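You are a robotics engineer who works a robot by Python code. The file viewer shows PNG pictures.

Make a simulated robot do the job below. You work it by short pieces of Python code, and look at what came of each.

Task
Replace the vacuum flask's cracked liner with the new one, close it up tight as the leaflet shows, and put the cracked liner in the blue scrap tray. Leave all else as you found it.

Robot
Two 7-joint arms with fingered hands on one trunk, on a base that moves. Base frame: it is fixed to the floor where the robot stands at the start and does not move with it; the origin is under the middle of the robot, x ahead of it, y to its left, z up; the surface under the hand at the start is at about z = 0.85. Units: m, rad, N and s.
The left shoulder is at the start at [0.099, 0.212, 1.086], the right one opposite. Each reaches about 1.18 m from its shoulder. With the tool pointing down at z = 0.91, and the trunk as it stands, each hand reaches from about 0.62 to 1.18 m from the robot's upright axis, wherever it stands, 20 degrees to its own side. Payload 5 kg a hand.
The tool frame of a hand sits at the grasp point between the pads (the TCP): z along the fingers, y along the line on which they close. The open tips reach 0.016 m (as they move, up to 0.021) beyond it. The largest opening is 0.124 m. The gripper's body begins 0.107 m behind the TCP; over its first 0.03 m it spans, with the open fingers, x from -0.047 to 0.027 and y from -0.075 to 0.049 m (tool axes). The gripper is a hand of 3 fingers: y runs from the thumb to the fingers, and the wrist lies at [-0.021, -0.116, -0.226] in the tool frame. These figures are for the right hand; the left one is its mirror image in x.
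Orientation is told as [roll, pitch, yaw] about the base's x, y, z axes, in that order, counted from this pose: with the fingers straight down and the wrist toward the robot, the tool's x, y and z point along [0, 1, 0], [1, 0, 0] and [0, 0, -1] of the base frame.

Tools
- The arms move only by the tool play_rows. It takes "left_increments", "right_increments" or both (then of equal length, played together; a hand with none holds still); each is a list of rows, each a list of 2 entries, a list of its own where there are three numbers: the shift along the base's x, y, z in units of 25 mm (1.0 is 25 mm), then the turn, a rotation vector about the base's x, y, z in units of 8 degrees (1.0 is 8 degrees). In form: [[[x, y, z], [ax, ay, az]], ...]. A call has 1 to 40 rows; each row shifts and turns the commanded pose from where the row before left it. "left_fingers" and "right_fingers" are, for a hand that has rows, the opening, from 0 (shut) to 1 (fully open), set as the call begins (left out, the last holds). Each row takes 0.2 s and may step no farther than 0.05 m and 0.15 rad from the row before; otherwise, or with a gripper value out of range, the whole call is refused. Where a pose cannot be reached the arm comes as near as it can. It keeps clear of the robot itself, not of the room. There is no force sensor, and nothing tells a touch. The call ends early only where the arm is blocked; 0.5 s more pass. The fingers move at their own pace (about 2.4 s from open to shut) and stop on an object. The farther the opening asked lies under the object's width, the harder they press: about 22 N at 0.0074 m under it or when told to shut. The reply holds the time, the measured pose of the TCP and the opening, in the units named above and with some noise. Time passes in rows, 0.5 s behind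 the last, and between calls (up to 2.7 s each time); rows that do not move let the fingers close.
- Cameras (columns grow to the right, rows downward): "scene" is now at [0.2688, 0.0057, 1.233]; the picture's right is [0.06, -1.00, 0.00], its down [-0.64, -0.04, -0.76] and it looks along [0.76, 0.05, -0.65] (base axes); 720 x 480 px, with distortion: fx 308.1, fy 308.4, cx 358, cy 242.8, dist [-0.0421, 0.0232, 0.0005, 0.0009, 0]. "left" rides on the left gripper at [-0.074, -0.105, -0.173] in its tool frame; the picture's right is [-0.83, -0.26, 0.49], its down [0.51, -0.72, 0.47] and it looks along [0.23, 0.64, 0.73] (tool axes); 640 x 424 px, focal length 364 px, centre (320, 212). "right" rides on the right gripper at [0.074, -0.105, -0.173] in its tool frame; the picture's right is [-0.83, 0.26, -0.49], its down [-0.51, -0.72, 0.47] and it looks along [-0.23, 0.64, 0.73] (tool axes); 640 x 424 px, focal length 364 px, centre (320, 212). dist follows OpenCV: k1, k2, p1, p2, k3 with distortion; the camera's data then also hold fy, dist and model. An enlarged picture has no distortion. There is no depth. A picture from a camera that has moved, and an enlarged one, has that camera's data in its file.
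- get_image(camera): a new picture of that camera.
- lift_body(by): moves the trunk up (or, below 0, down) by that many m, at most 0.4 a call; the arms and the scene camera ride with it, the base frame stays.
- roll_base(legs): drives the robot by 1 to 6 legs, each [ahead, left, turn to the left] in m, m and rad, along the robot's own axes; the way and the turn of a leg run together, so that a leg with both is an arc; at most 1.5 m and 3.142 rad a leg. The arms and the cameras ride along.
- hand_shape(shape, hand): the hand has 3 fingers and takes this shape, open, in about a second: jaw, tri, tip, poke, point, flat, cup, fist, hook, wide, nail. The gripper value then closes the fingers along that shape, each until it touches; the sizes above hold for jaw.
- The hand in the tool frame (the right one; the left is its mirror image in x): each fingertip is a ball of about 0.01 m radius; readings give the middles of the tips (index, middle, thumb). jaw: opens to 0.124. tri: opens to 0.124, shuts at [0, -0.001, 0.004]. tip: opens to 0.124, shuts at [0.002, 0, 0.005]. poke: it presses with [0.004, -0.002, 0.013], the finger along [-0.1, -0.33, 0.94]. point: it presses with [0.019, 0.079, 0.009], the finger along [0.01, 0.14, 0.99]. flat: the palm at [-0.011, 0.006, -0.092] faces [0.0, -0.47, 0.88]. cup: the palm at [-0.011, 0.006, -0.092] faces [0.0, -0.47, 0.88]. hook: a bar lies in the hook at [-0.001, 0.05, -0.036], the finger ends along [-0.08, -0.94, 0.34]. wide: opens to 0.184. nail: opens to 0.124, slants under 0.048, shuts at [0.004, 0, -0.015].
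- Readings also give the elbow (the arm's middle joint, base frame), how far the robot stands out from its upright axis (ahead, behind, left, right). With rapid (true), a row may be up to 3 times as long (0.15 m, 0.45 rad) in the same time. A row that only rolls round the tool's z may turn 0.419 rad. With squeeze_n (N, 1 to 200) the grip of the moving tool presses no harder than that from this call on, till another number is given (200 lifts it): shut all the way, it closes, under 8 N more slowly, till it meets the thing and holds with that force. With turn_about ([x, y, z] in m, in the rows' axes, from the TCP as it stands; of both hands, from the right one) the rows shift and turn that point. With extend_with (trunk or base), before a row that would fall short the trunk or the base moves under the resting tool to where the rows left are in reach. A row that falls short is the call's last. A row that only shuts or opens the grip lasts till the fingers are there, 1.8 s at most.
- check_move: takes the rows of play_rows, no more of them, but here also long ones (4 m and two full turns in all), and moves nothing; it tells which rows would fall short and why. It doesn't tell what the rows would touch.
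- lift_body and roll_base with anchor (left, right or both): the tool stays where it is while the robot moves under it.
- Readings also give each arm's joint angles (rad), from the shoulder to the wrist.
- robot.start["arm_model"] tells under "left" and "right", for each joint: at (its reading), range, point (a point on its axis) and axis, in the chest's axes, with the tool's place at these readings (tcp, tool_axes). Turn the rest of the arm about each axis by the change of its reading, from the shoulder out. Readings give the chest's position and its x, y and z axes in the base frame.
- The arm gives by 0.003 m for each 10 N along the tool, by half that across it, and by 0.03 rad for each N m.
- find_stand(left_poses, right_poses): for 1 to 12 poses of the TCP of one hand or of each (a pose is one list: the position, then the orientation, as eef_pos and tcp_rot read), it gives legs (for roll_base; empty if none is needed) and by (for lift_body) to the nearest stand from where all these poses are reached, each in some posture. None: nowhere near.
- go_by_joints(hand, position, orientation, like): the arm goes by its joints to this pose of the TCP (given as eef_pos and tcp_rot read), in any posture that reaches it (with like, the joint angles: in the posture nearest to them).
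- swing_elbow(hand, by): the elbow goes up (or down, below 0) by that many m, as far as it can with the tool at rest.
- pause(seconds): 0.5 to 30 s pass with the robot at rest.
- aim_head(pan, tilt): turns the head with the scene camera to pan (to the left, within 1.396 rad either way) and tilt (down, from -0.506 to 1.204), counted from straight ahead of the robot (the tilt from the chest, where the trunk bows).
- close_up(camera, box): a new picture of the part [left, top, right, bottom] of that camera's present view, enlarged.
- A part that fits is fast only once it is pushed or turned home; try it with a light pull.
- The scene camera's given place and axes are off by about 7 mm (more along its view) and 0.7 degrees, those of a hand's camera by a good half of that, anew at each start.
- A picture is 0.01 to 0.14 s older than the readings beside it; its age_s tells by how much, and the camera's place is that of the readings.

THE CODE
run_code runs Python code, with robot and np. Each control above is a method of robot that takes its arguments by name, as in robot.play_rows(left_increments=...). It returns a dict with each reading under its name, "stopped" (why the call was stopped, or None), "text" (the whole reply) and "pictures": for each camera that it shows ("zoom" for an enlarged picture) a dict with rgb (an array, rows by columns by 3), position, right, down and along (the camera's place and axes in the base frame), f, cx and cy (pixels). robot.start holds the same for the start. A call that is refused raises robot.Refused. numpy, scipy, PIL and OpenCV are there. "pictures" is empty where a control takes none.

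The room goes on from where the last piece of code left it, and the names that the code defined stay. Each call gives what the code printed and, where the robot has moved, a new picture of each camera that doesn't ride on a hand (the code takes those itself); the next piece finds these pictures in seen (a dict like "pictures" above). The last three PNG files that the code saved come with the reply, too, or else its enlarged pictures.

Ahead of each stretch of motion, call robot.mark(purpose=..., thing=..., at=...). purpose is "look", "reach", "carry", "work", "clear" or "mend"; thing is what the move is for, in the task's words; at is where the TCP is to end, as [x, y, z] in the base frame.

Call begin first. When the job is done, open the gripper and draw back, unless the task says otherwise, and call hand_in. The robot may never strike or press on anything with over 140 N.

Request:
begin()

```text
The code runs in /workdir/runs/start0.
time: 0.0
left_eef_pos: [0.5989, 0.294, 1.2986]
left_tcp_rot: [0.0, 0.0, 0.001]
left_opening: 0.1236
left_shape: jaw
left_fingertips: [[-0.0088, 0.0707, 0.0046], [0.0159, 0.0715, 0.0054], [-0.0003, -0.0723, 0.0019]]
left_joint angles: [0.564, 2.232, 0.707, 1.908, 2.0, -1.311, 0.721]
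left_elbow: [0.1472, 0.5722, 1.397]
right_eef_pos: [0.5889, -0.1216, 1.2814]
right_tcp_rot: [-0.001, 0.0, -0.001]
right_opening: 0.1234
right_shape: jaw
right_fingertips: [[0.009, 0.0714, 0.0045], [-0.0165, 0.0712, 0.0055], [-0.0002, -0.0716, 0.0024]]
right_joint angles: [0.428, 2.466, 0.906, 1.977, -1.112, 1.234, -2.107]
right_elbow: [0.1979, -0.4908, 1.465]
trunk travel left (down, up): [-0.275, 0.288]
robot x, y, heading: [-0.0004, -0.0005, 0.001]
stands out: [0.694, 0.297, 0.672, 0.581]
chest position: [0.0822, -0.0005, 1.0976]
chest axes: [[0.8074, 0.0, -0.59], [0.0, 1.0, 0.0], [0.59, 0.0, 0.8074]]
head pan, tilt: [0.063, 0.702]
at 0 s; pictures: scene
```

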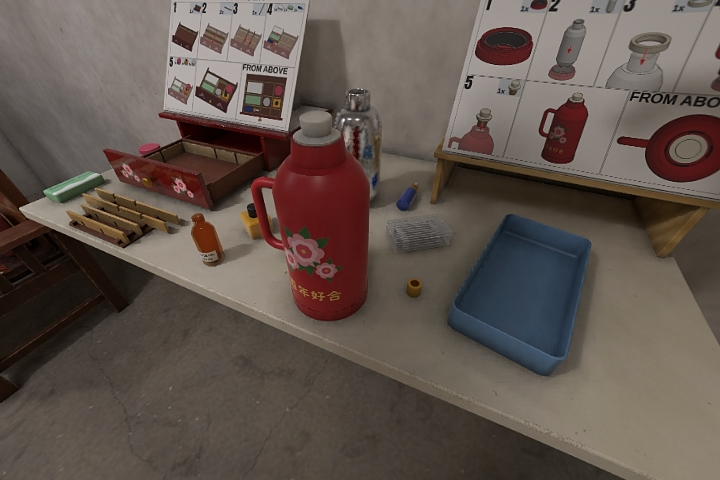

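```python
import numpy as np
from PIL import Image
print(robot.start.keys())
print(robot.start['text'])
for k,v in robot.start['pictures'].items():
    print(k,{a:b for a,b in v.items() if a!='rgb'})
print(robot.start['arm_model'])
r=robot.close_up(camera='scene',box=[420,0,720,200])
Image.fromarray(r['pictures']['zoom']['rgb']).save('a.png')
r=robot.close_up(camera='scene',box=[220,70,490,330])
Image.fromarray(r['pictures']['zoom']['rgb']).save('b.png')
print(r['text'])
print({a:b for a,b in r['pictures']['zoom'].items() if a!='rgb'})
```

```text
dict_keys(['stopped', 'text', 'time', 'left_eef_pos', 'left_tcp_rot', 'left_opening', 'left_shape', 'left_fingertips', 'left_joint angles', 'left_elbow', 'right_eef_pos', 'right_tcp_rot', 'right_opening', 'right_shape', 'right_fingertips', 'right_joint angles', 'right_elbow', 'trunk travel left (down, up)', 'robot x, y, heading', 'stands out', 'chest position', 'chest axes', 'head pan, tilt', 'pictures', 'arm_model'])
time: 0.0
left_eef_pos: [0.5989, 0.294, 1.2986]
left_tcp_rot: [0.0, 0.0, 0.001]
left_opening: 0.1236
left_shape: jaw
left_fingertips: [[-0.0088, 0.0707, 0.0046], [0.0159, 0.0715, 0.0054], [-0.0003, -0.0723, 0.0019]]
left_joint angles: [0.564, 2.232, 0.707, 1.908, 2.0, -1.311, 0.721]
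left_elbow: [0.1472, 0.5722, 1.397]
right_eef_pos: [0.5889, -0.1216, 1.2814]
right_tcp_rot: [-0.001, 0.0, -0.001]
right_opening: 0.1234
right_shape: jaw
right_fingertips: [[0.009, 0.0714, 0.0045], [-0.0165, 0.0712, 0.0055], [-0.0002, -0.0716, 0.0024]]
right_joint angles: [0.428, 2.466, 0.906, 1.977, -1.112, 1.234, -2.107]
right_elbow: [0.1979, -0.4908, 1.465]
trunk travel left (down, up): [-0.275, 0.288]
robot x, y, heading: [-0.0004, -0.0005, 0.001]
stands out: [0.694, 0.297, 0.672, 0.581]
chest position: [0.0822, -0.0005, 1.0976]
chest axes: [[0.8074, 0.0, -0.59], [0.0, 1.0, 0.0], [0.59, 0.0, 0.8074]]
head pan, tilt: [0.063, 0.702]
scene {'position': array([0.2688, 0.0057, 1.233 ]), 'right': array([ 0.0631, -0.998 ,  0.    ]), 'down': array([-0.6437, -0.0407, -0.7642]), 'along': array([ 0.7626,  0.0482, -0.645 ]), 'f': 308.1, 'cx': 358.0, 'cy': 242.8, 'fy': 308.4, 'dist': array([-0.0421,  0.0232,  0.0005,  0.0009,  0.    ]), 'model': 'radial', 'age_s': 0.13}
right {'position': array([ 0.4844, -0.0491,  1.4535]), 'right': array([ 0.2607, -0.8299,  0.4931]), 'down': array([-0.7215, -0.5069, -0.4717]), 'along': array([ 0.6415, -0.2329, -0.731 ]), 'f': 363.7, 'cx': 320.0, 'cy': 212.0, 'age_s': 0.125}
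left {'position': array([0.4946, 0.2201, 1.4721]), 'right': array([-0.2619, -0.8307, -0.4914]), 'down': array([-0.7215,  0.5066, -0.472 ]), 'along': array([ 0.641 ,  0.2308, -0.732 ]), 'f': 363.7, 'cx': 320.0, 'cy': 212.0, 'age_s': 0.1}
{'left': {'at': [0.56409, 2.23245, 0.70633, 1.90799, 1.9998, -1.31022, 0.72134], 'range': [[-1.15192, 2.96706], [-0.40143, 2.56563], [-2.56563, 2.56563], [0.03491, 2.51327], [-2.86234, 2.86234], [-2.00713, 2.00713], [-3.00197, 3.00197]], 'point': [[0.02, 0.1279, 0.0], [0.02, 0.2117, 0.0], [-0.0272, 0.325, 0.0745], [-0.1239, 0.5748, 0.2786], [-0.0661, 0.5067, 0.3938], [0.0711, 0.3153, 0.5801], [0.1237, 0.3153, 0.5642]], 'axis': [[0.0, -1.0, 0.0], [0.845, 0.0, 0.5347], [0.3286, -0.7889, -0.5193], [0.8694, 0.4674, -0.1601], [-0.4569, 0.6375, -0.6204], [-0.1907, -0.7514, -0.6316], [-0.9572, -0.0003, 0.2894]], 'slides': [False, False, False, False, False, False, False], 'tcp': [0.2977, 0.294, 0.4664], 'tool_axes': [[-0.0006, 1.0, -0.0007], [0.8072, 0.0009, 0.5903], [0.5903, -0.0003, -0.8072]]}, 'right': {'at': [0.42848, 2.46545, 0.9053, 1.97711, -1.11108, 1.23342, -2.10731], 'range': [[-1.15192, 2.96706], [-0.40143, 2.56563], [-2.56563, 2.56563], [0.03491, 2.51327], [-2.86234, 2.86234], [-2.00713, 2.00713], [-3.00197, 3.00197]], 'point': [[0.02, -0.128, 0.0], [0.02, -0.2117, 0.0], [-0.0265, -0.3016, 0.1018], [-0.1222, -0.4891, 0.3647], [-0.0634, -0.3864, 0.4499], [0.0736, -0.1429, 0.5599], [0.1262, -0.1429, 0.5441]], 'axis': [[0.0, -1.0, 0.0], [-0.9096, 0.0, -0.4155], [-0.324, -0.6258, 0.7094], [-0.876, 0.4816, 0.0247], [0.4561, 0.8109, 0.3665], [-0.2484, 0.5115, -0.8226], [0.9573, 0.0002, -0.289]], 'slides': [False, False, False, False, False, False, False], 'tcp': [0.3002, -0.1215, 0.4464], 'tool_axes': [[-0.0001, 1.0, 0.0005], [0.8069, -0.0002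, 0.5907], [0.5907, 0.0004, -0.8069]]}}
1.83 times; it has an f, cx and cy of its own
{'position': array([0.2688, 0.0057, 1.233 ]), 'right': array([ 0.0631, -0.998 ,  0.    ]), 'down': array([-0.6437, -0.0407, -0.7642]), 'along': array([ 0.7626,  0.0482, -0.645 ]), 'f': 563.1, 'cx': 365.9, 'cy': 321.1, 'age_s': 0.13}
at 0 s; pictures: a.png, b.png
```

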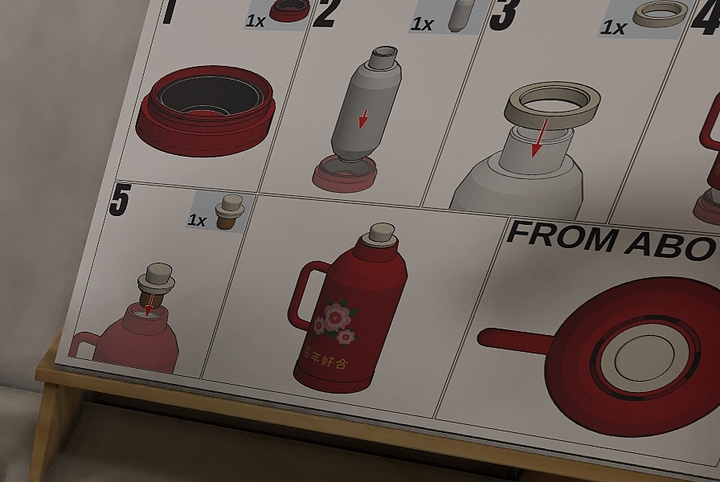

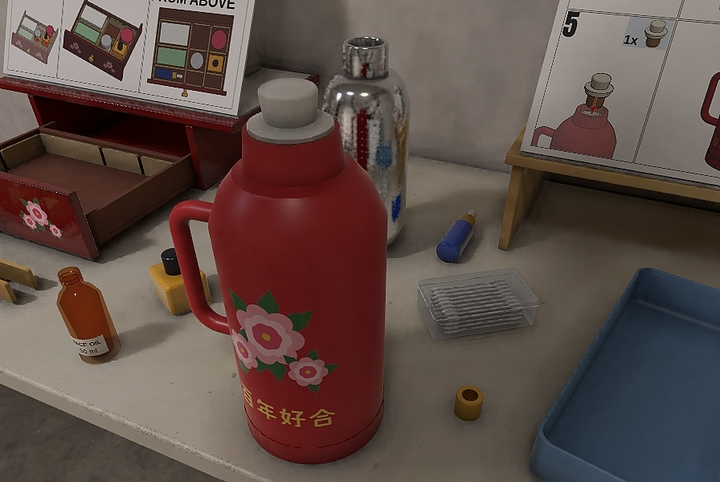

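```python
S0=robot.start['pictures']['scene']
r=robot.get_image(camera='left'); L0=r['pictures']['left']; Image.fromarray(L0['rgb']).save('l.png')
r=robot.get_image(camera='right'); R0=r['pictures']['right']; Image.fromarray(R0['rgb']).save('r.png')
```

```text
at 0 s; pictures: l.png, r.png
```

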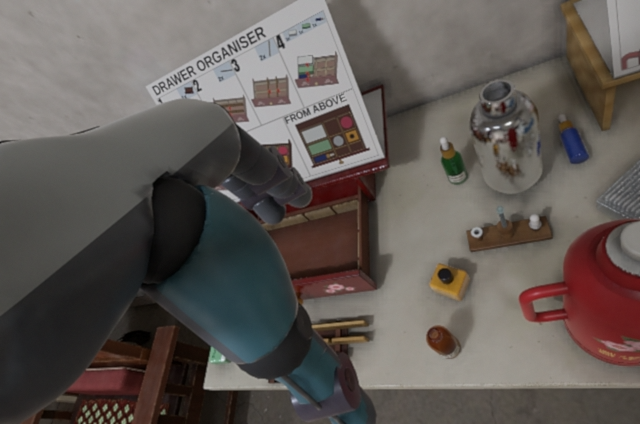

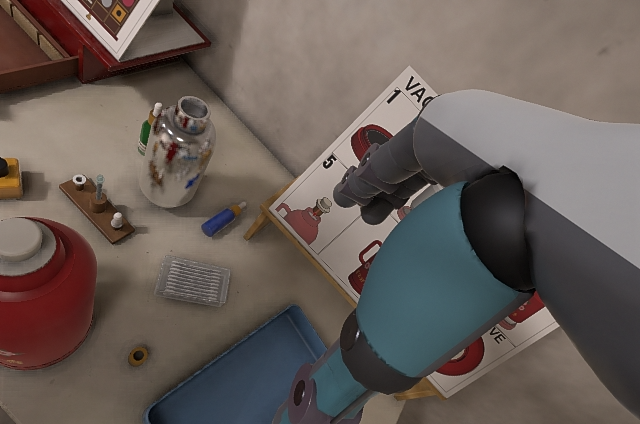

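```python
robot.mark(purpose='look',thing='leaflet',at=[0.5889,-0.1216,1.2814])
r=robot.aim_head(pan=-0.45,tilt=0.42)
print(r['text'])
S1=r['pictures'].get('scene')
```

```text
time: 1.3
left_eef_pos: [0.5989, 0.294, 1.2986]
left_tcp_rot: [0.0, 0.0, 0.0]
left_opening: 0.1236
left_shape: jaw
left_fingertips: [[-0.0088, 0.0707, 0.0046], [0.0159, 0.0715, 0.0054], [-0.0003, -0.0723, 0.0019]]
left_joint angles: [0.564, 2.232, 0.707, 1.908, 2.0, -1.311, 0.721]
left_elbow: [0.1472, 0.5722, 1.397]
right_eef_pos: [0.5889, -0.1216, 1.2814]
right_tcp_rot: [-0.001, 0.0, -0.001]
right_opening: 0.1236
right_shape: jaw
right_fingertips: [[0.009, 0.0714, 0.0045], [-0.0165, 0.0712, 0.0055], [-0.0002, -0.0716, 0.0024]]
right_joint angles: [0.428, 2.466, 0.906, 1.977, -1.112, 1.234, -2.107]
right_elbow: [0.1979, -0.4908, 1.465]
trunk travel left (down, up): [-0.275, 0.288]
robot x, y, heading: [-0.0004, -0.0005, 0.001]
stands out: [0.694, 0.297, 0.672, 0.581]
chest position: [0.0822, -0.0005, 1.0976]
chest axes: [[0.8074, 0.0, -0.59], [0.0, 1.0, 0.0], [0.59, 0.0, 0.8074]]
head pan, tilt: [-0.449, 0.421]
at 1 s; pictures: scene
```

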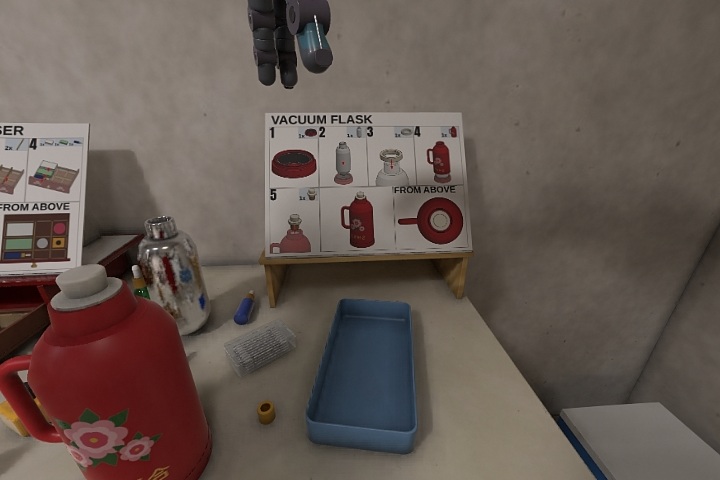

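```python
S1=seen['scene']
def zoom(cam,box,fn):
    r=robot.close_up(camera=cam,box=box); z=r['pictures']['zoom']; Image.fromarray(z['rgb']).save(fn); return z
z=zoom('scene',[260,108,480,260],'a.png')
z=zoom('scene',[360,118,475,195],'b.png')
z=zoom('scene',[262,118,377,195],'c.png')
```

```text
at 1 s; pictures: a.png, b.png, c.png
```

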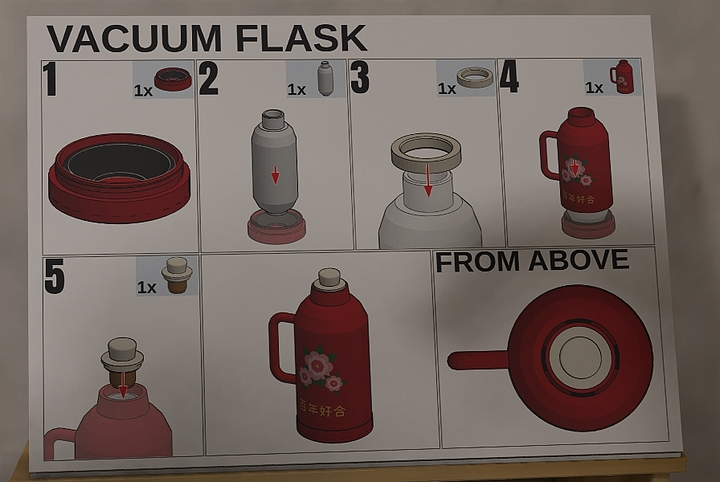

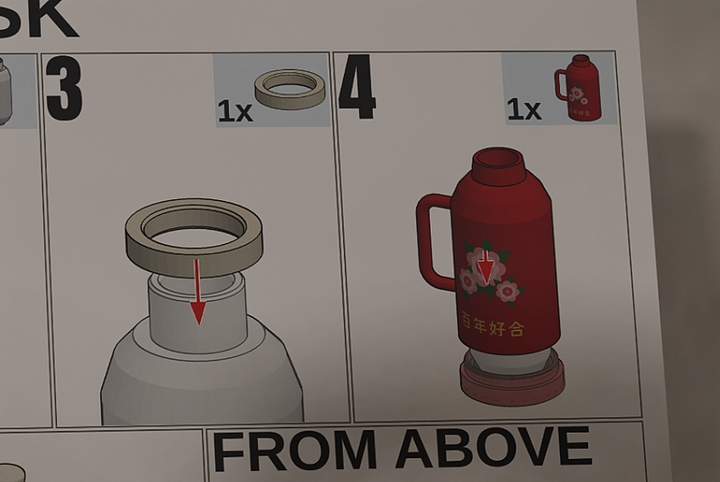

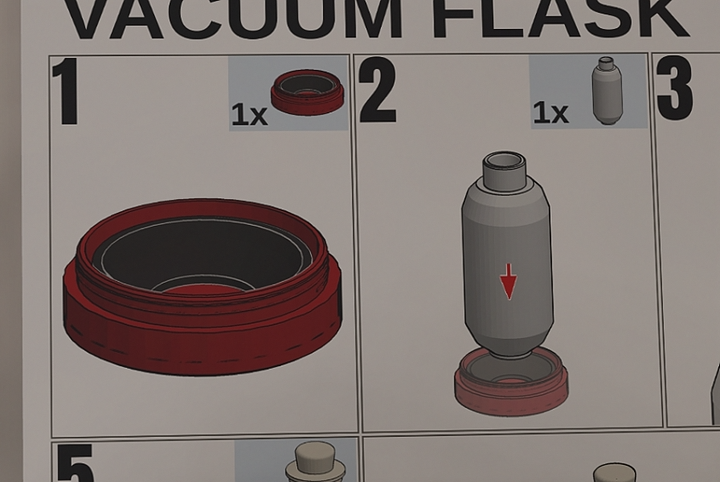

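```python
z=zoom('scene',[262,180,382,260],'a.png')
z=zoom('scene',[360,180,480,260],'b.png')
z=zoom('scene',[100,205,300,345],'c.png')
```

```text
at 1 s; pictures: a.png, b.png, c.png
```

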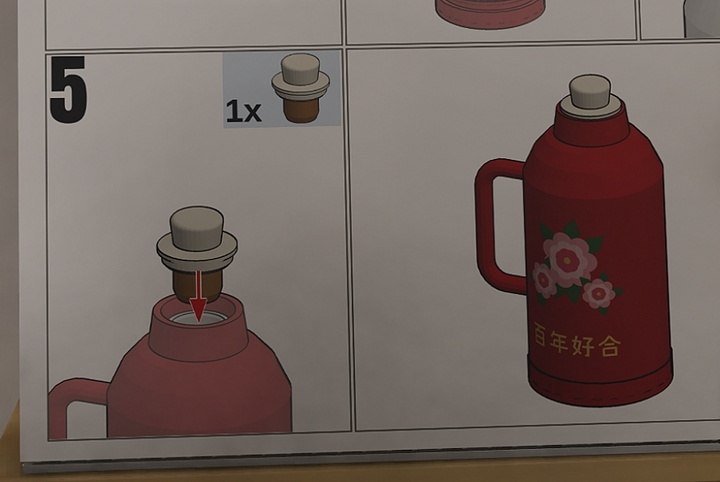

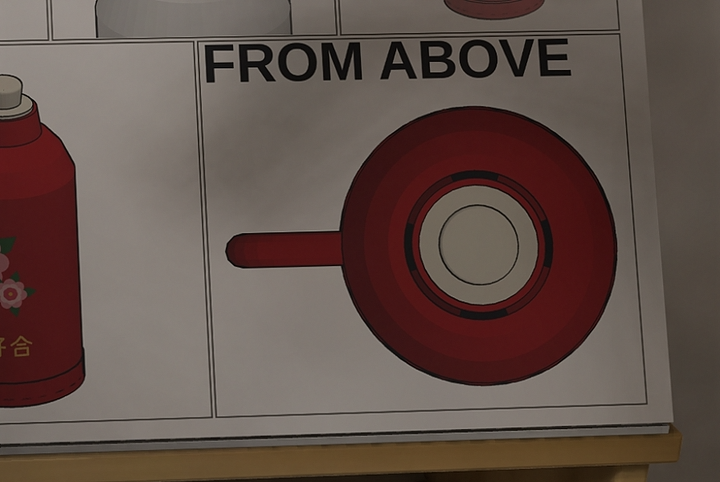

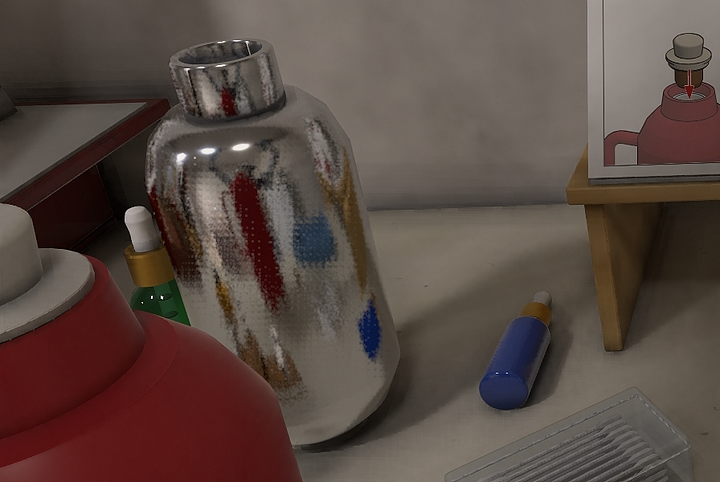

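```python
import cv2
def ray(P,u,v):
    if 'dist' in P and P['dist'] is not None and np.any(P['dist']):
        K=np.array([[P['f'],0,P['cx']],[0,P.get('fy',P['f']),P['cy']],[0,0,1]])
        x,y=cv2.undistortPoints(np.array([[[u,v]]],float),K,np.array(P['dist'],float))[0,0]
    else:
        x,y=(u-P['cx'])/P['f'],(v-P['cy'])/P.get('fy',P['f'])
    d=np.array(P['along'])+x*np.array(P['right'])+y*np.array(P['down'])
    return np.array(P['position'],float),d/np.linalg.norm(d)
def proj(P,X):
    X=np.atleast_2d(np.array(X,float))-np.array(P['position'])
    c=np.stack([X@P['right'],X@P['down'],X@P['along']],1)
    x,y=c[:,0]/c[:,2],c[:,1]/c[:,2]
    if 'dist' in P and P['dist'] is not None and np.any(P['dist']):
        k1,k2,p1,p2,k3=P['dist']; r2=x*x+y*y; q=1+k1*r2+k2*r2**2+k3*r2**3
        x,y=x*q+2*p1*x*y+p2*(r2+2*x*x), y*q+p1*(r2+2*y*y)+2*p2*x*y
    return np.stack([P['cx']+P['f']*x,P['cy']+P.get('fy',P['f'])*y],1)
def onz(P,u,v,z):
    o,d=ray(P,u,v); return o+d*(z-o[2])/d[2]
def tri(*obs):
    A=np.zeros((3,3));b=np.zeros(3);rs=[]
    for P,u,v in obs:
        o,d=ray(P,u,v); M=np.eye(3)-np.outer(d,d); A+=M;b+=M@o;rs.append((o,M))
    X=np.linalg.solve(A,b)
    return X,[float(np.linalg.norm(M@(X-o))) for o,M in rs]
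ZL=zoom('left',[420,60,640,380],'a.png')
ZR=zoom('right',[0,80,270,400],'b.png')
ZS=zoom('scene',[0,200,320,480],'c.png')
for z in (ZL,ZR,ZS): print(z['rgb'].shape,{a:b for a,b in z.items() if a!='rgb'})
```

```text
(424, 640, 3) {'position': array([0.4946, 0.2201, 1.4721]), 'right': array([-0.2619, -0.8307, -0.4914]), 'down': array([-0.7214,  0.5067, -0.472 ]), 'along': array([ 0.641 ,  0.2308, -0.732 ]), 'f': 481.9, 'cx': 216.0, 'cy': 201.4, 'age_s': 0.104}
(424, 640, 3) {'position': array([ 0.4844, -0.0491,  1.4535]), 'right': array([ 0.2607, -0.8299,  0.4931]), 'down': array([-0.7215, -0.5069, -0.4717]), 'along': array([ 0.6415, -0.2329, -0.731 ]), 'f': 481.9, 'cx': 424.0, 'cy': 174.9, 'age_s': 0.128}
(482, 720, 3) {'position': array([ 0.2678, -0.0433,  1.26  ]), 'right': array([-0.4338, -0.901 ,  0.    ]), 'down': array([-0.3679,  0.1771, -0.9128]), 'along': array([ 0.8225, -0.396 , -0.4083]), 'f': 521.2, 'cx': 628.1, 'cy': 73.7, 'age_s': 0.1}
at 1 s; pictures: a.png, b.png, c.png
```

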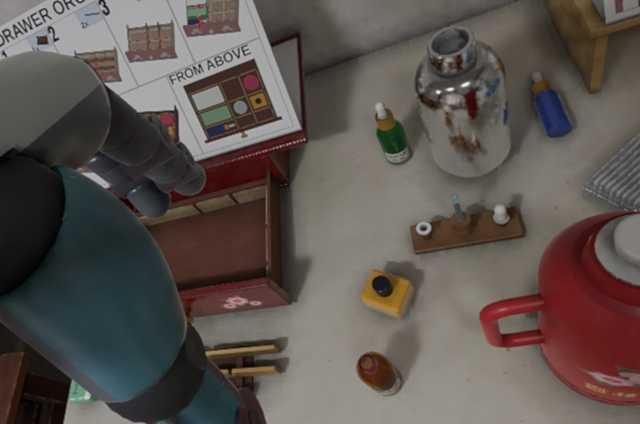

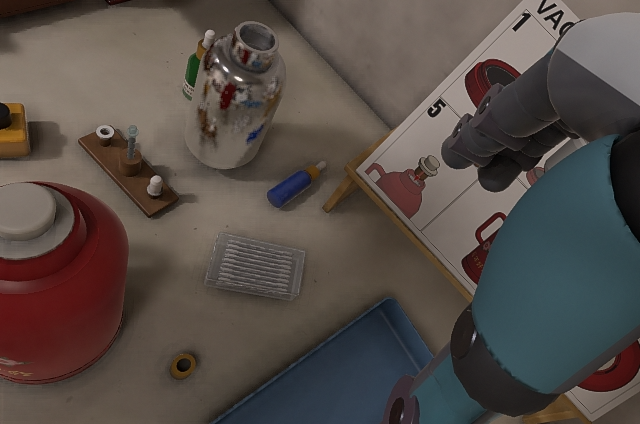

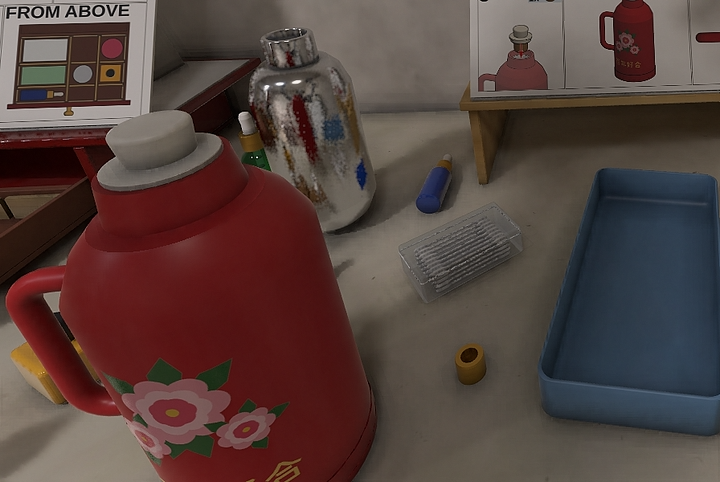

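```python
np.set_printoptions(precision=4,suppress=True)
print('liner mouth',tri((S0,358,92),(S1,159,221),(L0,496,91),(R0,193,107)))
print('liner mouth z',tri((ZS,287,35),(ZL,450,41),(ZR,258,36)))
print('cap',tri((S0,414,284),(ZS,470,355),(ZR,183,365)))
print('stopper top',tri((S0,316,118),(ZS,150,130),(ZR,17,207)))
print('blue tip',tri((ZS,447,157),(ZL,536,74),(ZR,324,165)))
print('green tip',tri((ZS,245,115),(ZL,380,105),(ZR,211,32)))
print('leaflet stand foot',tri((ZS,484,183),(ZL,594,92),(ZR,326,212)))
print('yellow bottle top',tri((S0,251,206),(ZL,382,285),(ZR,0,114)))
print('brown top',tri((S0,198,217),(ZL,371,365)))
print('holder a',tri((ZL,424,228),(ZR,105,131)))
print('holder b',tri((ZL,456,195),(ZR,132,127)))
print('holder c',tri((ZL,500,208),(ZR,157,180)))
print('holder corner',tri((ZL,524,236),(ZR,149,217)))
for n,(u,v) in dict(t1=(20,210),t2=(600,470),t3=(672,257),t4=(300,335),t5=(435,162)).items(): print(n,onz(S0,u,v,0.85))
Image.fromarray(S0['rgb']).resize((1440,960),Image.LANCZOS).save('a.png')
```

```text
liner mouth (array([0.8563, 0.0502, 1.0826]), [0.008592357443315303, 0.001256194279206528, 0.006695026329510935, 0.003574454778321053])
liner mouth z (array([0.8597, 0.0516, 1.0789]), [0.0032119608704193614, 0.00334193343610606, 0.0035621910137905786])
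cap (array([ 0.5964, -0.0579,  0.8734]), [0.003860654378646422, 0.004445809504858397, 0.0009151353000490087])
stopper top (array([0.5868, 0.0726, 1.1262]), [0.0042251264007152345, 0.005648079453142408, 0.0017005051768739143])
blue tip (array([ 0.9254, -0.0825,  0.8579]), [0.003075912354492681, 0.003909997762081893, 0.005426993514753691])
green tip (array([0.9266, 0.1227, 0.9729]), [0.002211906218191638, 0.0022516096281913656, 0.0031038471745064673])
leaflet stand foot (array([ 0.867 , -0.119 ,  0.8405]), [0.003520458996373624, 0.004671577254536707, 0.00609667459799709])
yellow bottle top (array([0.7356, 0.2342, 0.9123]), [0.004512290712168466, 0.004592315544409375, 0.008077330377013922])
brown top (array([0.6501, 0.2868, 0.9504]), [0.0008346674548293808, 0.0008346674548294751])
holder a (array([0.7932, 0.1587, 0.873 ]), [0.002532899704688356, 0.0025328997046884165])
holder b (array([0.775 , 0.1172, 0.9439]), [0.0023803849940089183, 0.0023803849940088836])
holder c (array([0.7644, 0.0763, 0.8831]), [0.003043959744759366, 0.003043959744759246])
holder corner (array([0.7388, 0.0657, 0.8382]), [0.003182389368552777, 0.003182389368552794])
t1 [0.7885 0.8028 0.85  ]
t2 [ 0.3733 -0.239   0.85  ]
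t3 [ 0.7181 -0.5499  0.85  ]
t4 [0.5129 0.1042 0.85  ]
t5 [ 1.087  -0.1597  0.85  ]
at 1 s; pictures: a.png
```

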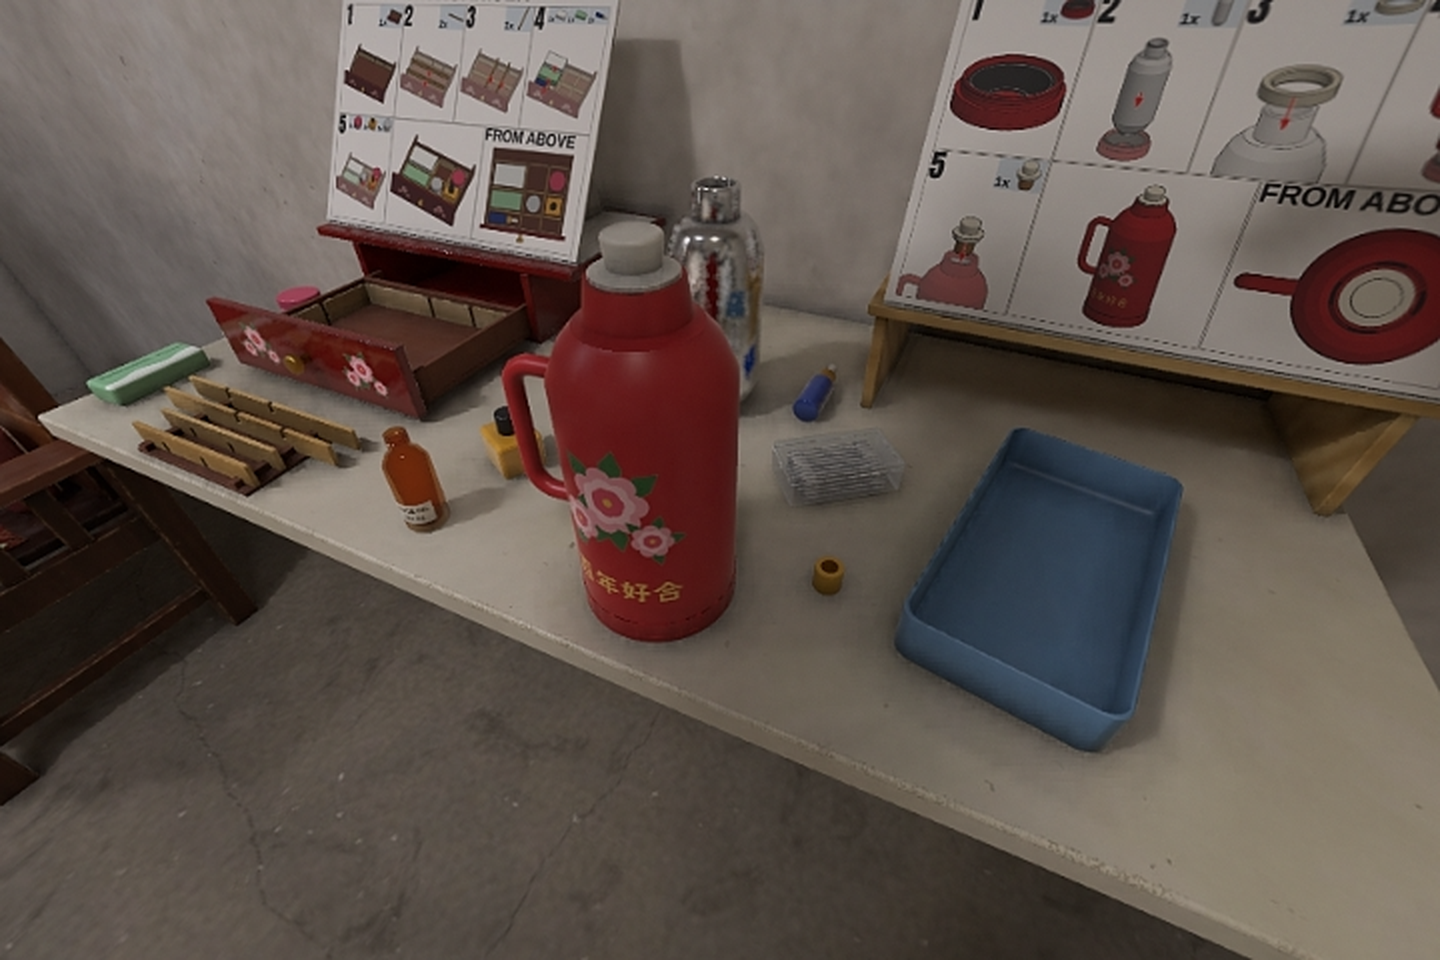

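```python
robot.mark(purpose='look',thing='vacuum flask',at=[0.5889,-0.1216,1.2814])
r=robot.aim_head(pan=0.12,tilt=0.55)
S2=r['pictures']['scene']; print({a:b for a,b in S2.items() if a!='rgb'})
print(proj(S2,[[0.59,0.07,0.85],[0.59,0.07,1.13]]))
```

```text
Traceback (most recent call last):
  File "code8", line 4, in <module>
    S2=r['pictures']['scene']; print({a:b for a,b in S2.items() if a!='rgb'})
       ~~~~~~~~~~~~~^^^^^^^^^
KeyError: 'scene'
at 3 s; pictures: scene
```

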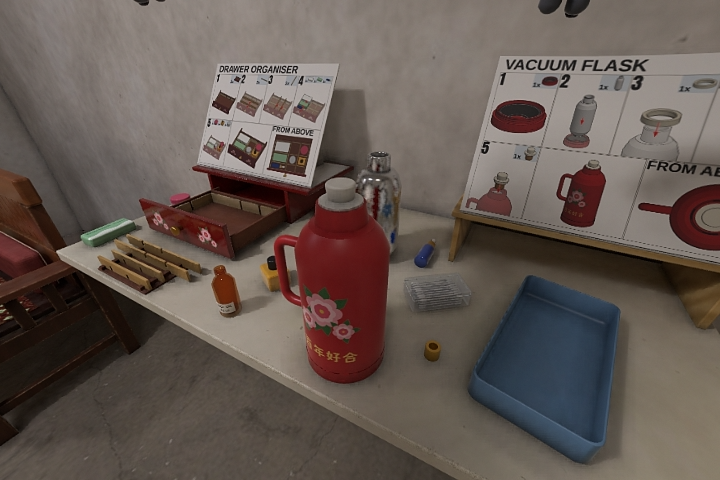

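```python
S2=seen['scene']; print({a:b for a,b in S2.items() if a!='rgb'})
ZA=zoom('scene',[285,315,405,395],'a.png')
ZB=zoom('scene',[265,145,415,245],'b.png')
ZC=zoom('scene',[260,170,410,390],'c.png')
for z in (ZA,ZB,ZC): print({a:b for a,b in z.items() if a in('f','cx','cy')})
```

```text
{'position': array([0.2739, 0.0117, 1.2473]), 'right': array([ 0.1213, -0.9926,  0.    ]), 'down': array([-0.5186, -0.0634, -0.8527]), 'along': array([ 0.8464,  0.1034, -0.5224]), 'f': 308.1, 'cx': 358.0, 'cy': 242.8, 'fy': 308.4, 'dist': array([-0.0421,  0.0232,  0.0005,  0.0009,  0.    ]), 'model': 'radial', 'age_s': 0.111}
{'f': 1826.5, 'cx': 438.6, 'cy': -428.6}
{'f': 1467.8, 'cx': 447.0, 'cy': 470.5}
{'f': 669.1, 'cx': 410.8, 'cy': 159.1}
at 3 s; pictures: a.png, b.png, c.png
```

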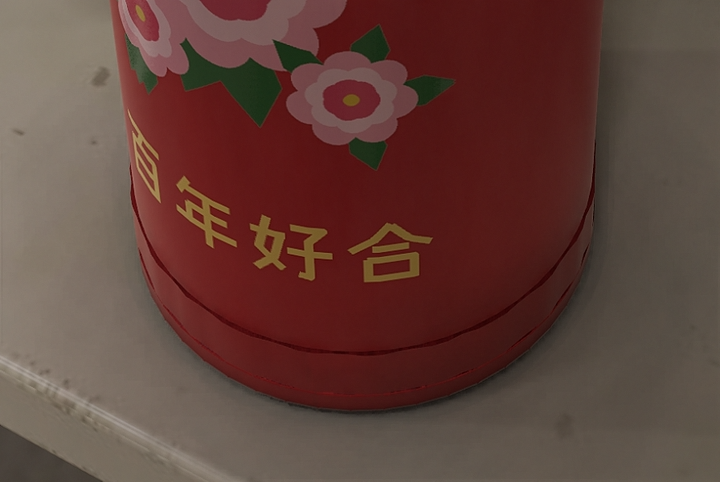

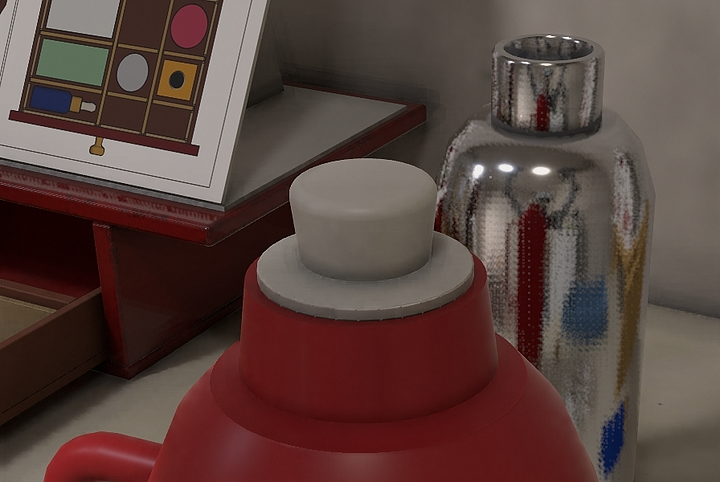

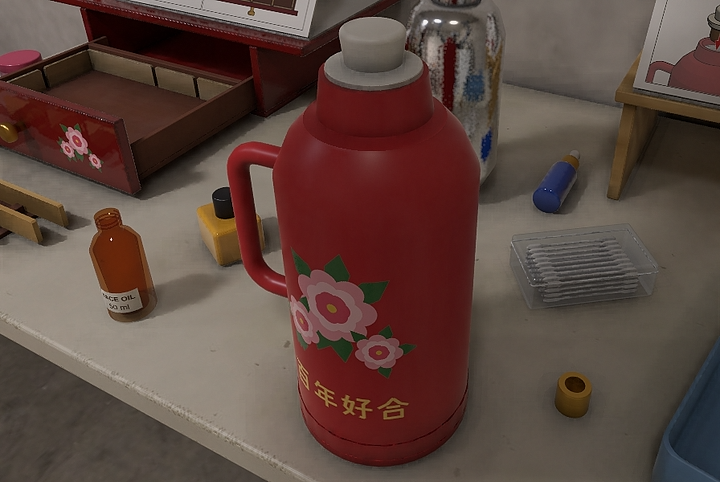

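```python
import pickle
def around(cam,P,X,w):
    u,v=proj(P,X)[0]; H,W=P['rgb'].shape[:2]; h=w*H/W
    l=min(max(u-w/2,0),W-w); t=min(max(v-h/2,0),H-h)
    r=robot.close_up(camera=cam,box=[int(l),int(t),int(l+w),int(t+h)]); return r['pictures']['zoom']
def crop(P,X,s=120,k=2):
    u,v=proj(P,X)[0]; l,t=int(round(u-s/2)),int(round(v-s/2))
    im=Image.fromarray(P['rgb']).crop((l,t,l+s,t+s)).resize((s*k,s*k),Image.BICUBIC)
    return im,(l,t)
pts=dict(mouth=[0.8597,0.0516,1.079],cap=[0.5964,-0.0579,0.8734],foot=[0.867,-0.119,0.8405],blue=[0.9254,-0.0825,0.858],green=[0.9266,0.1227,0.973],ytop=[0.7356,0.2342,0.9123],brown=[0.65,0.2868,0.95],shelf=[0.905,0.262,0.975])
ZZ={}
from PIL import ImageDraw
for n,X in pts.items():
    for cam,P in (('scene',S2),('left',L0),('right',R0)):
        u,v=proj(P,X)[0]; H,W=P['rgb'].shape[:2]
        if 0<u<W and 0<v<H: ZZ[n,cam]=around(cam,P,X,120 if cam=='scene' else 107)
def sheet(names,fn,s=150,k=2):
    im=Image.new('RGB',(3*s*k,len(names)*s*k)); org={}
    for i,n in enumerate(names):
        for j,cam in enumerate(('scene','left','right')):
            if (n,cam) in ZZ:
                c,o=crop(ZZ[n,cam],pts[n],s,k); im.paste(c,(j*s*k,i*s*k)); org[n,cam]=(o[0]-j*s,o[1]-i*s)
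    im.save(fn); return org
ORG={}
ORG.update(sheet(['mouth','cap','foot'],'a.png'));ORG.update(sheet(['blue','green','ytop'],'b.png'));ORG.update(sheet(['brown','shelf'],'c.png'))
```

```text
at 3 s; pictures: a.png, b.png, c.png
```

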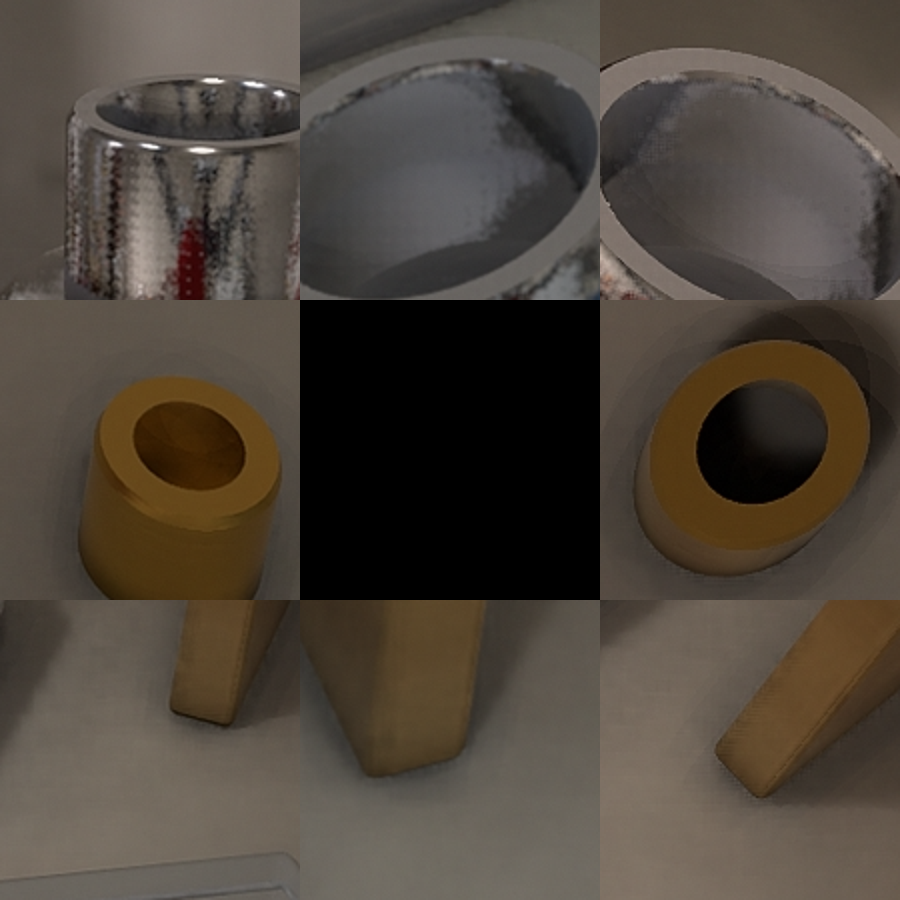

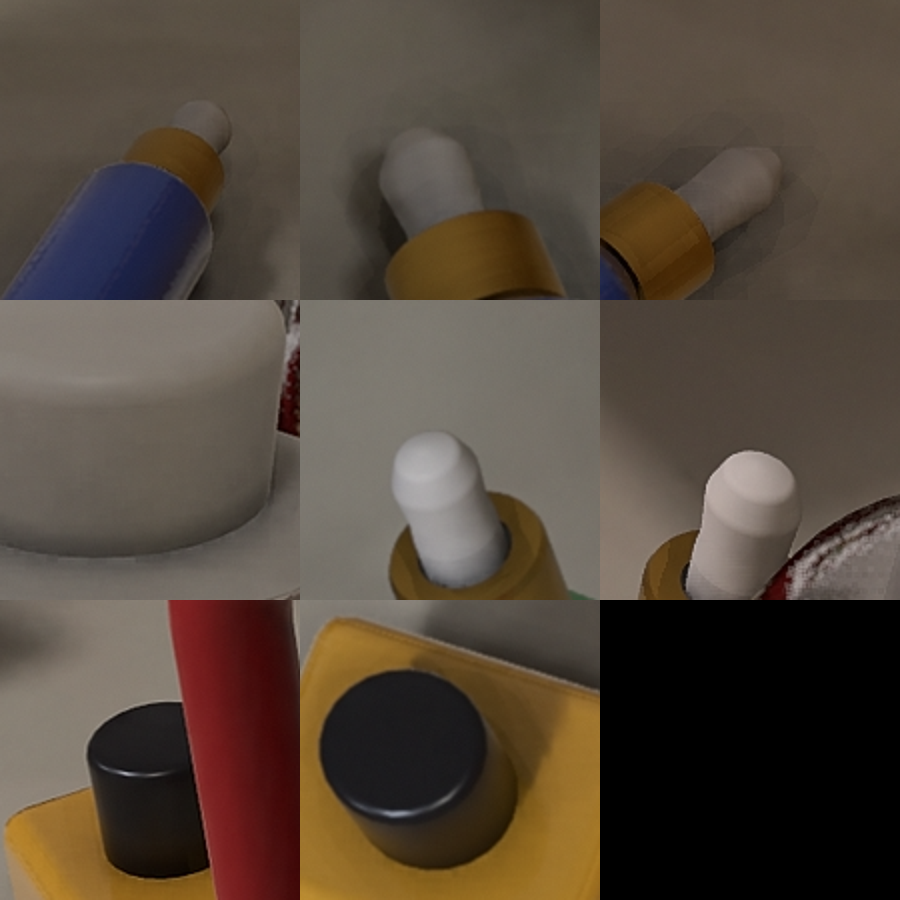

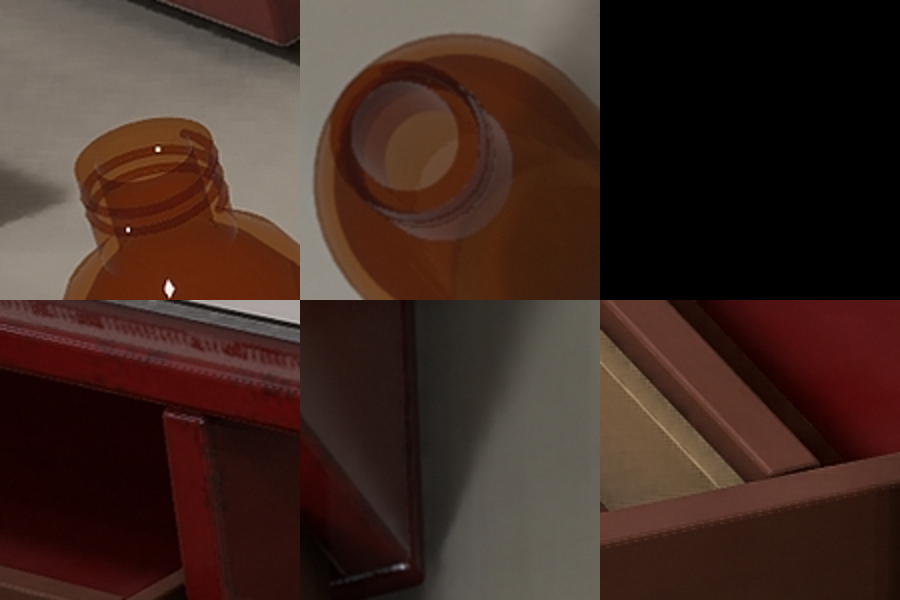

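```python
from scipy.spatial.transform import Rotation as Rot
from scipy.optimize import least_squares
CAL={c:np.zeros(6) for c in('scene','left','right')}
def cor(P,cam,c=None):
    c=CAL[cam] if c is None else c
    M=np.stack([P['right'],P['down'],P['along']],1); U,_,Vt=np.linalg.svd(M); M=U@Vt
    Q=dict(P); Q['position']=np.array(P['position'])+M@c[:3]; M2=M@Rot.from_rotvec(c[3:]).as_matrix()
    Q['right'],Q['down'],Q['along']=M2[:,0],M2[:,1],M2[:,2]; return Q
OBS=[]
def ob(pid,n,cam,x,y,sig=3):
    o=ORG[n,cam]; OBS.append((pid,cam,ZZ[n,cam],o[0]+x/2,o[1]+y/2,sig/2+0.7))
ob('mouth','mouth','scene',197,110,4);ob('mouth','mouth','left',441,177,6);ob('mouth','mouth','right',748,188,6)
ob('cap','cap','scene',189,445,1);ob('cap','cap','right',762,442,1)
ob('f1','foot','scene',171,711);ob('f1','foot','left',368,776);ob('f1','foot','right',715,752)
ob('f2','foot','scene',232,725);ob('f2','foot','left',464,756);ob('f2','foot','right',764,799)
ob('blue','blue','scene',201,129,5);ob('blue','blue','left',426,175,5);ob('blue','blue','right',745,183,5)
ob('green','green','left',432,455);ob('green','green','right',753,478)
ob('ytop','ytop','scene',157,737,4);ob('ytop','ytop','left',404,742,2)
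ob('brown','brown','scene',143,154);ob('brown','brown','left',405,135)
FIX={}
def bundle(verbose=True):
    ids=sorted({o[0] for o in OBS}-set(FIX)); cams=['scene','left','right']
    X0=[tri(*[(cor(o[2],o[1]),o[3],o[4]) for o in OBS if o[0]==i])[0] for i in ids]
    sg=np.array([.004,.004,.007,.007,.007,.007]); 
    def res(x):
        out=[]
        C={c:x[6*k:6*k+6] for k,c in enumerate(cams)}
        for pid,cam,P,u,v,s in OBS:
            X=FIX[pid] if pid in FIX else x[18+3*ids.index(pid):21+3*ids.index(pid)]
            out+=list((proj(cor(P,cam,C[cam]),X)[0]-[u,v])/s)
        for c in cams: out+=list(C[c]/(sg*(1 if c=='scene' else .55)))
        return np.array(out)
    s=least_squares(res,np.concatenate([CAL[c] for c in cams]+X0),x_scale=1e-3)
    for k,c in enumerate(cams): CAL[c]=s.x[6*k:6*k+6]
    cov=np.linalg.inv(s.jac.T@s.jac); sd=np.sqrt(np.diag(cov))
    PT={i:s.x[18+3*k:21+3*k] for k,i in enumerate(ids)}
    if verbose:
        for k,c in enumerate(cams): print(c,CAL[c],sd[6*k:6*k+6])
        for k,i in enumerate(ids): print(i,PT[i],sd[18+3*k:21+3*k])
        print(np.round(s.fun[:2*len(OBS)],1))
    return PT
PT=bundle()
def Rtool(rpy):
    return Rot.from_euler('xyz',rpy).as_matrix()@np.array([[0,1,0],[1,0,0],[0,0,-1.]]).T
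st=robot.start
tipsR=np.array(st['right_eef_pos'])+np.array(st['right_fingertips'])@Rtool(st['right_tcp_rot']).T
tipsL=np.array(st['left_eef_pos'])+np.array(st['left_fingertips'])@Rtool(st['left_tcp_rot']).T
def ballview(P,cam,tips,box,k,fn):
    im=Image.fromarray(P['rgb']).crop(box).resize(((box[2]-box[0])*k,(box[3]-box[1])*k),Image.BICUBIC); d=ImageDraw.Draw(im); Q=cor(P,cam)
    for X in tips:
        o=X-Q['position']; n=o/np.linalg.norm(o); a=np.cross(n,[0.3,0.2,1]);a/=np.linalg.norm(a); b=np.cross(n,a)
        uv=(proj(Q,[X+0.01*(a*np.cos(t)+b*np.sin(t)) for t in np.linspace(0,2*np.pi,40)])+0.5-box[:2])*k
        for p in uv: d.point(tuple(p),fill=(0,255,0))
    im.save(fn)
ballview(S1,'scene',tipsR,(235,0,345,100),7,'a.png')
ballview(R0,'right',tipsR,(270,130,430,424),3,'b.png')
ballview(L0,'left',tipsL,(220,130,400,424),3,'c.png')
```

```text
scene [ 0.0001  0.0016  0.0115 -0.0053 -0.0068  0.0009] [0.0023 0.0035 0.003  0.0059 0.0037 0.0041]
left [ 0.0001  0.0004 -0.0065  0.0002  0.004  -0.0011] [0.0021 0.0019 0.003  0.0032 0.0034 0.003 ]
right [-0.0002 -0.0007  0.0024  0.0014  0.0008  0.0027] [0.002  0.0019 0.0029 0.0031 0.0034 0.0029]
blue [ 0.9211 -0.0841  0.8588] [0.0077 0.0035 0.0093]
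brown [0.6512 0.2886 0.9444] [0.0035 0.0032 0.0064]
cap [ 0.6016 -0.058   0.8679] [0.0034 0.0027 0.0079]
f1 [ 0.8634 -0.1135  0.8458] [0.0067 0.0036 0.0092]
f2 [ 0.8592 -0.1237  0.8462] [0.0066 0.0038 0.0092]
green [0.9272 0.1201 0.9713] [0.0072 0.0024 0.0073]
mouth [0.8573 0.0487 1.078 ] [0.0057 0.0021 0.0054]
ytop [0.7374 0.2353 0.9087] [0.0045 0.0029 0.0073]
[-0.2 -0.2 -0.2 -0.3 -0.   0.5  0.2  0.  -0.1 -0.1 -0.1 -0.   0.2  0.5
  0.4 -0.4 -0.4  0.2 -0.  -0.6 -0.2  0.4 -0.1  0.3  0.1 -0.3 -0.2 -0.1
  0.1  0.2  0.1 -0.2  0.1 -0.1 -0.   0.1  0.2 -0.1 -0.1  0.2]
at 3 s; pictures: a.png, b.png, c.png
```

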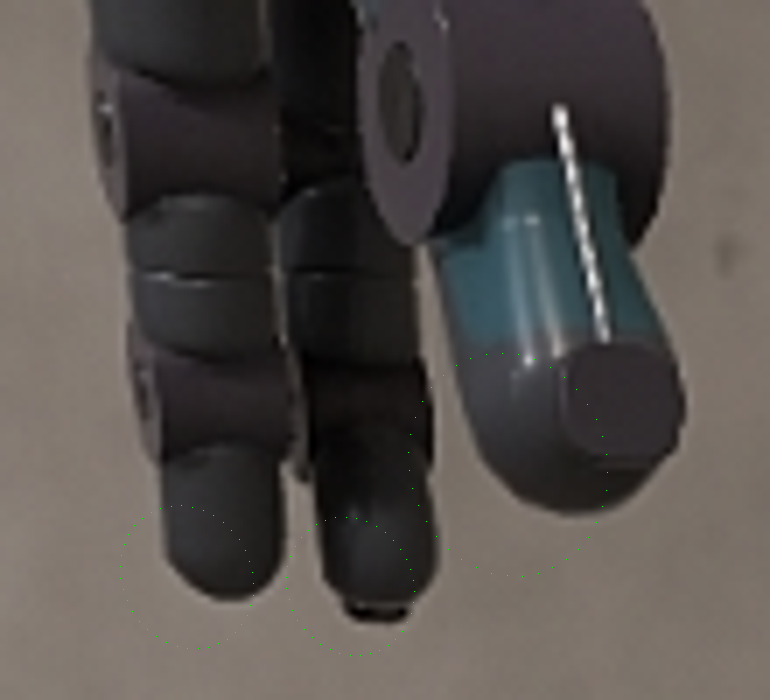

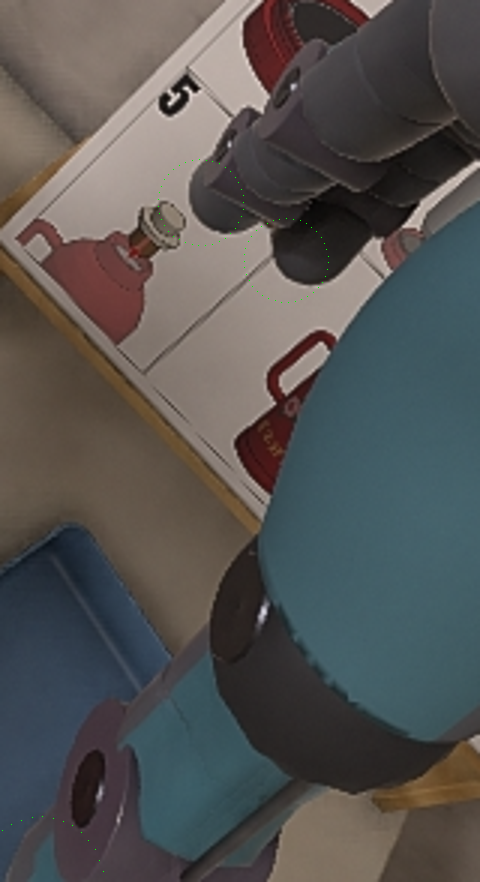

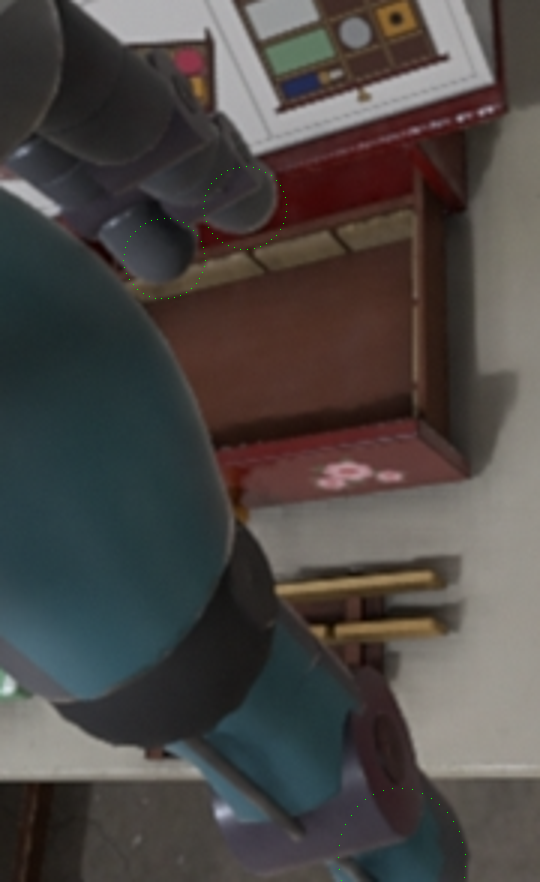

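```python
TR=around('right',R0,tipsR[:2].mean(0),107); TL=around('left',L0,tipsL[:2].mean(0),107)
TS=zoom('scene',[505,0,625,80],'c.png')
Image.fromarray(TR['rgb']).save('a.png');Image.fromarray(TL['rgb']).save('b.png')
print(proj(cor(TR,'right'),tipsR),proj(cor(TL,'left'),tipsL),proj(cor(TS,'scene'),tipsR))
```

```text
[[ 235.8031  164.8576]
 [ 405.6351  279.6917]
 [ -87.7921 1539.4403]] [[ 402.4108  160.7138]
 [ 241.802   261.4025]
 [ 713.7855 1455.9592]] [[ 217.4379   49.5175]
 [ 388.7747   53.5747]
 [ 940.4521 -190.0901]]
at 3 s; pictures: c.png, a.png, b.png
```

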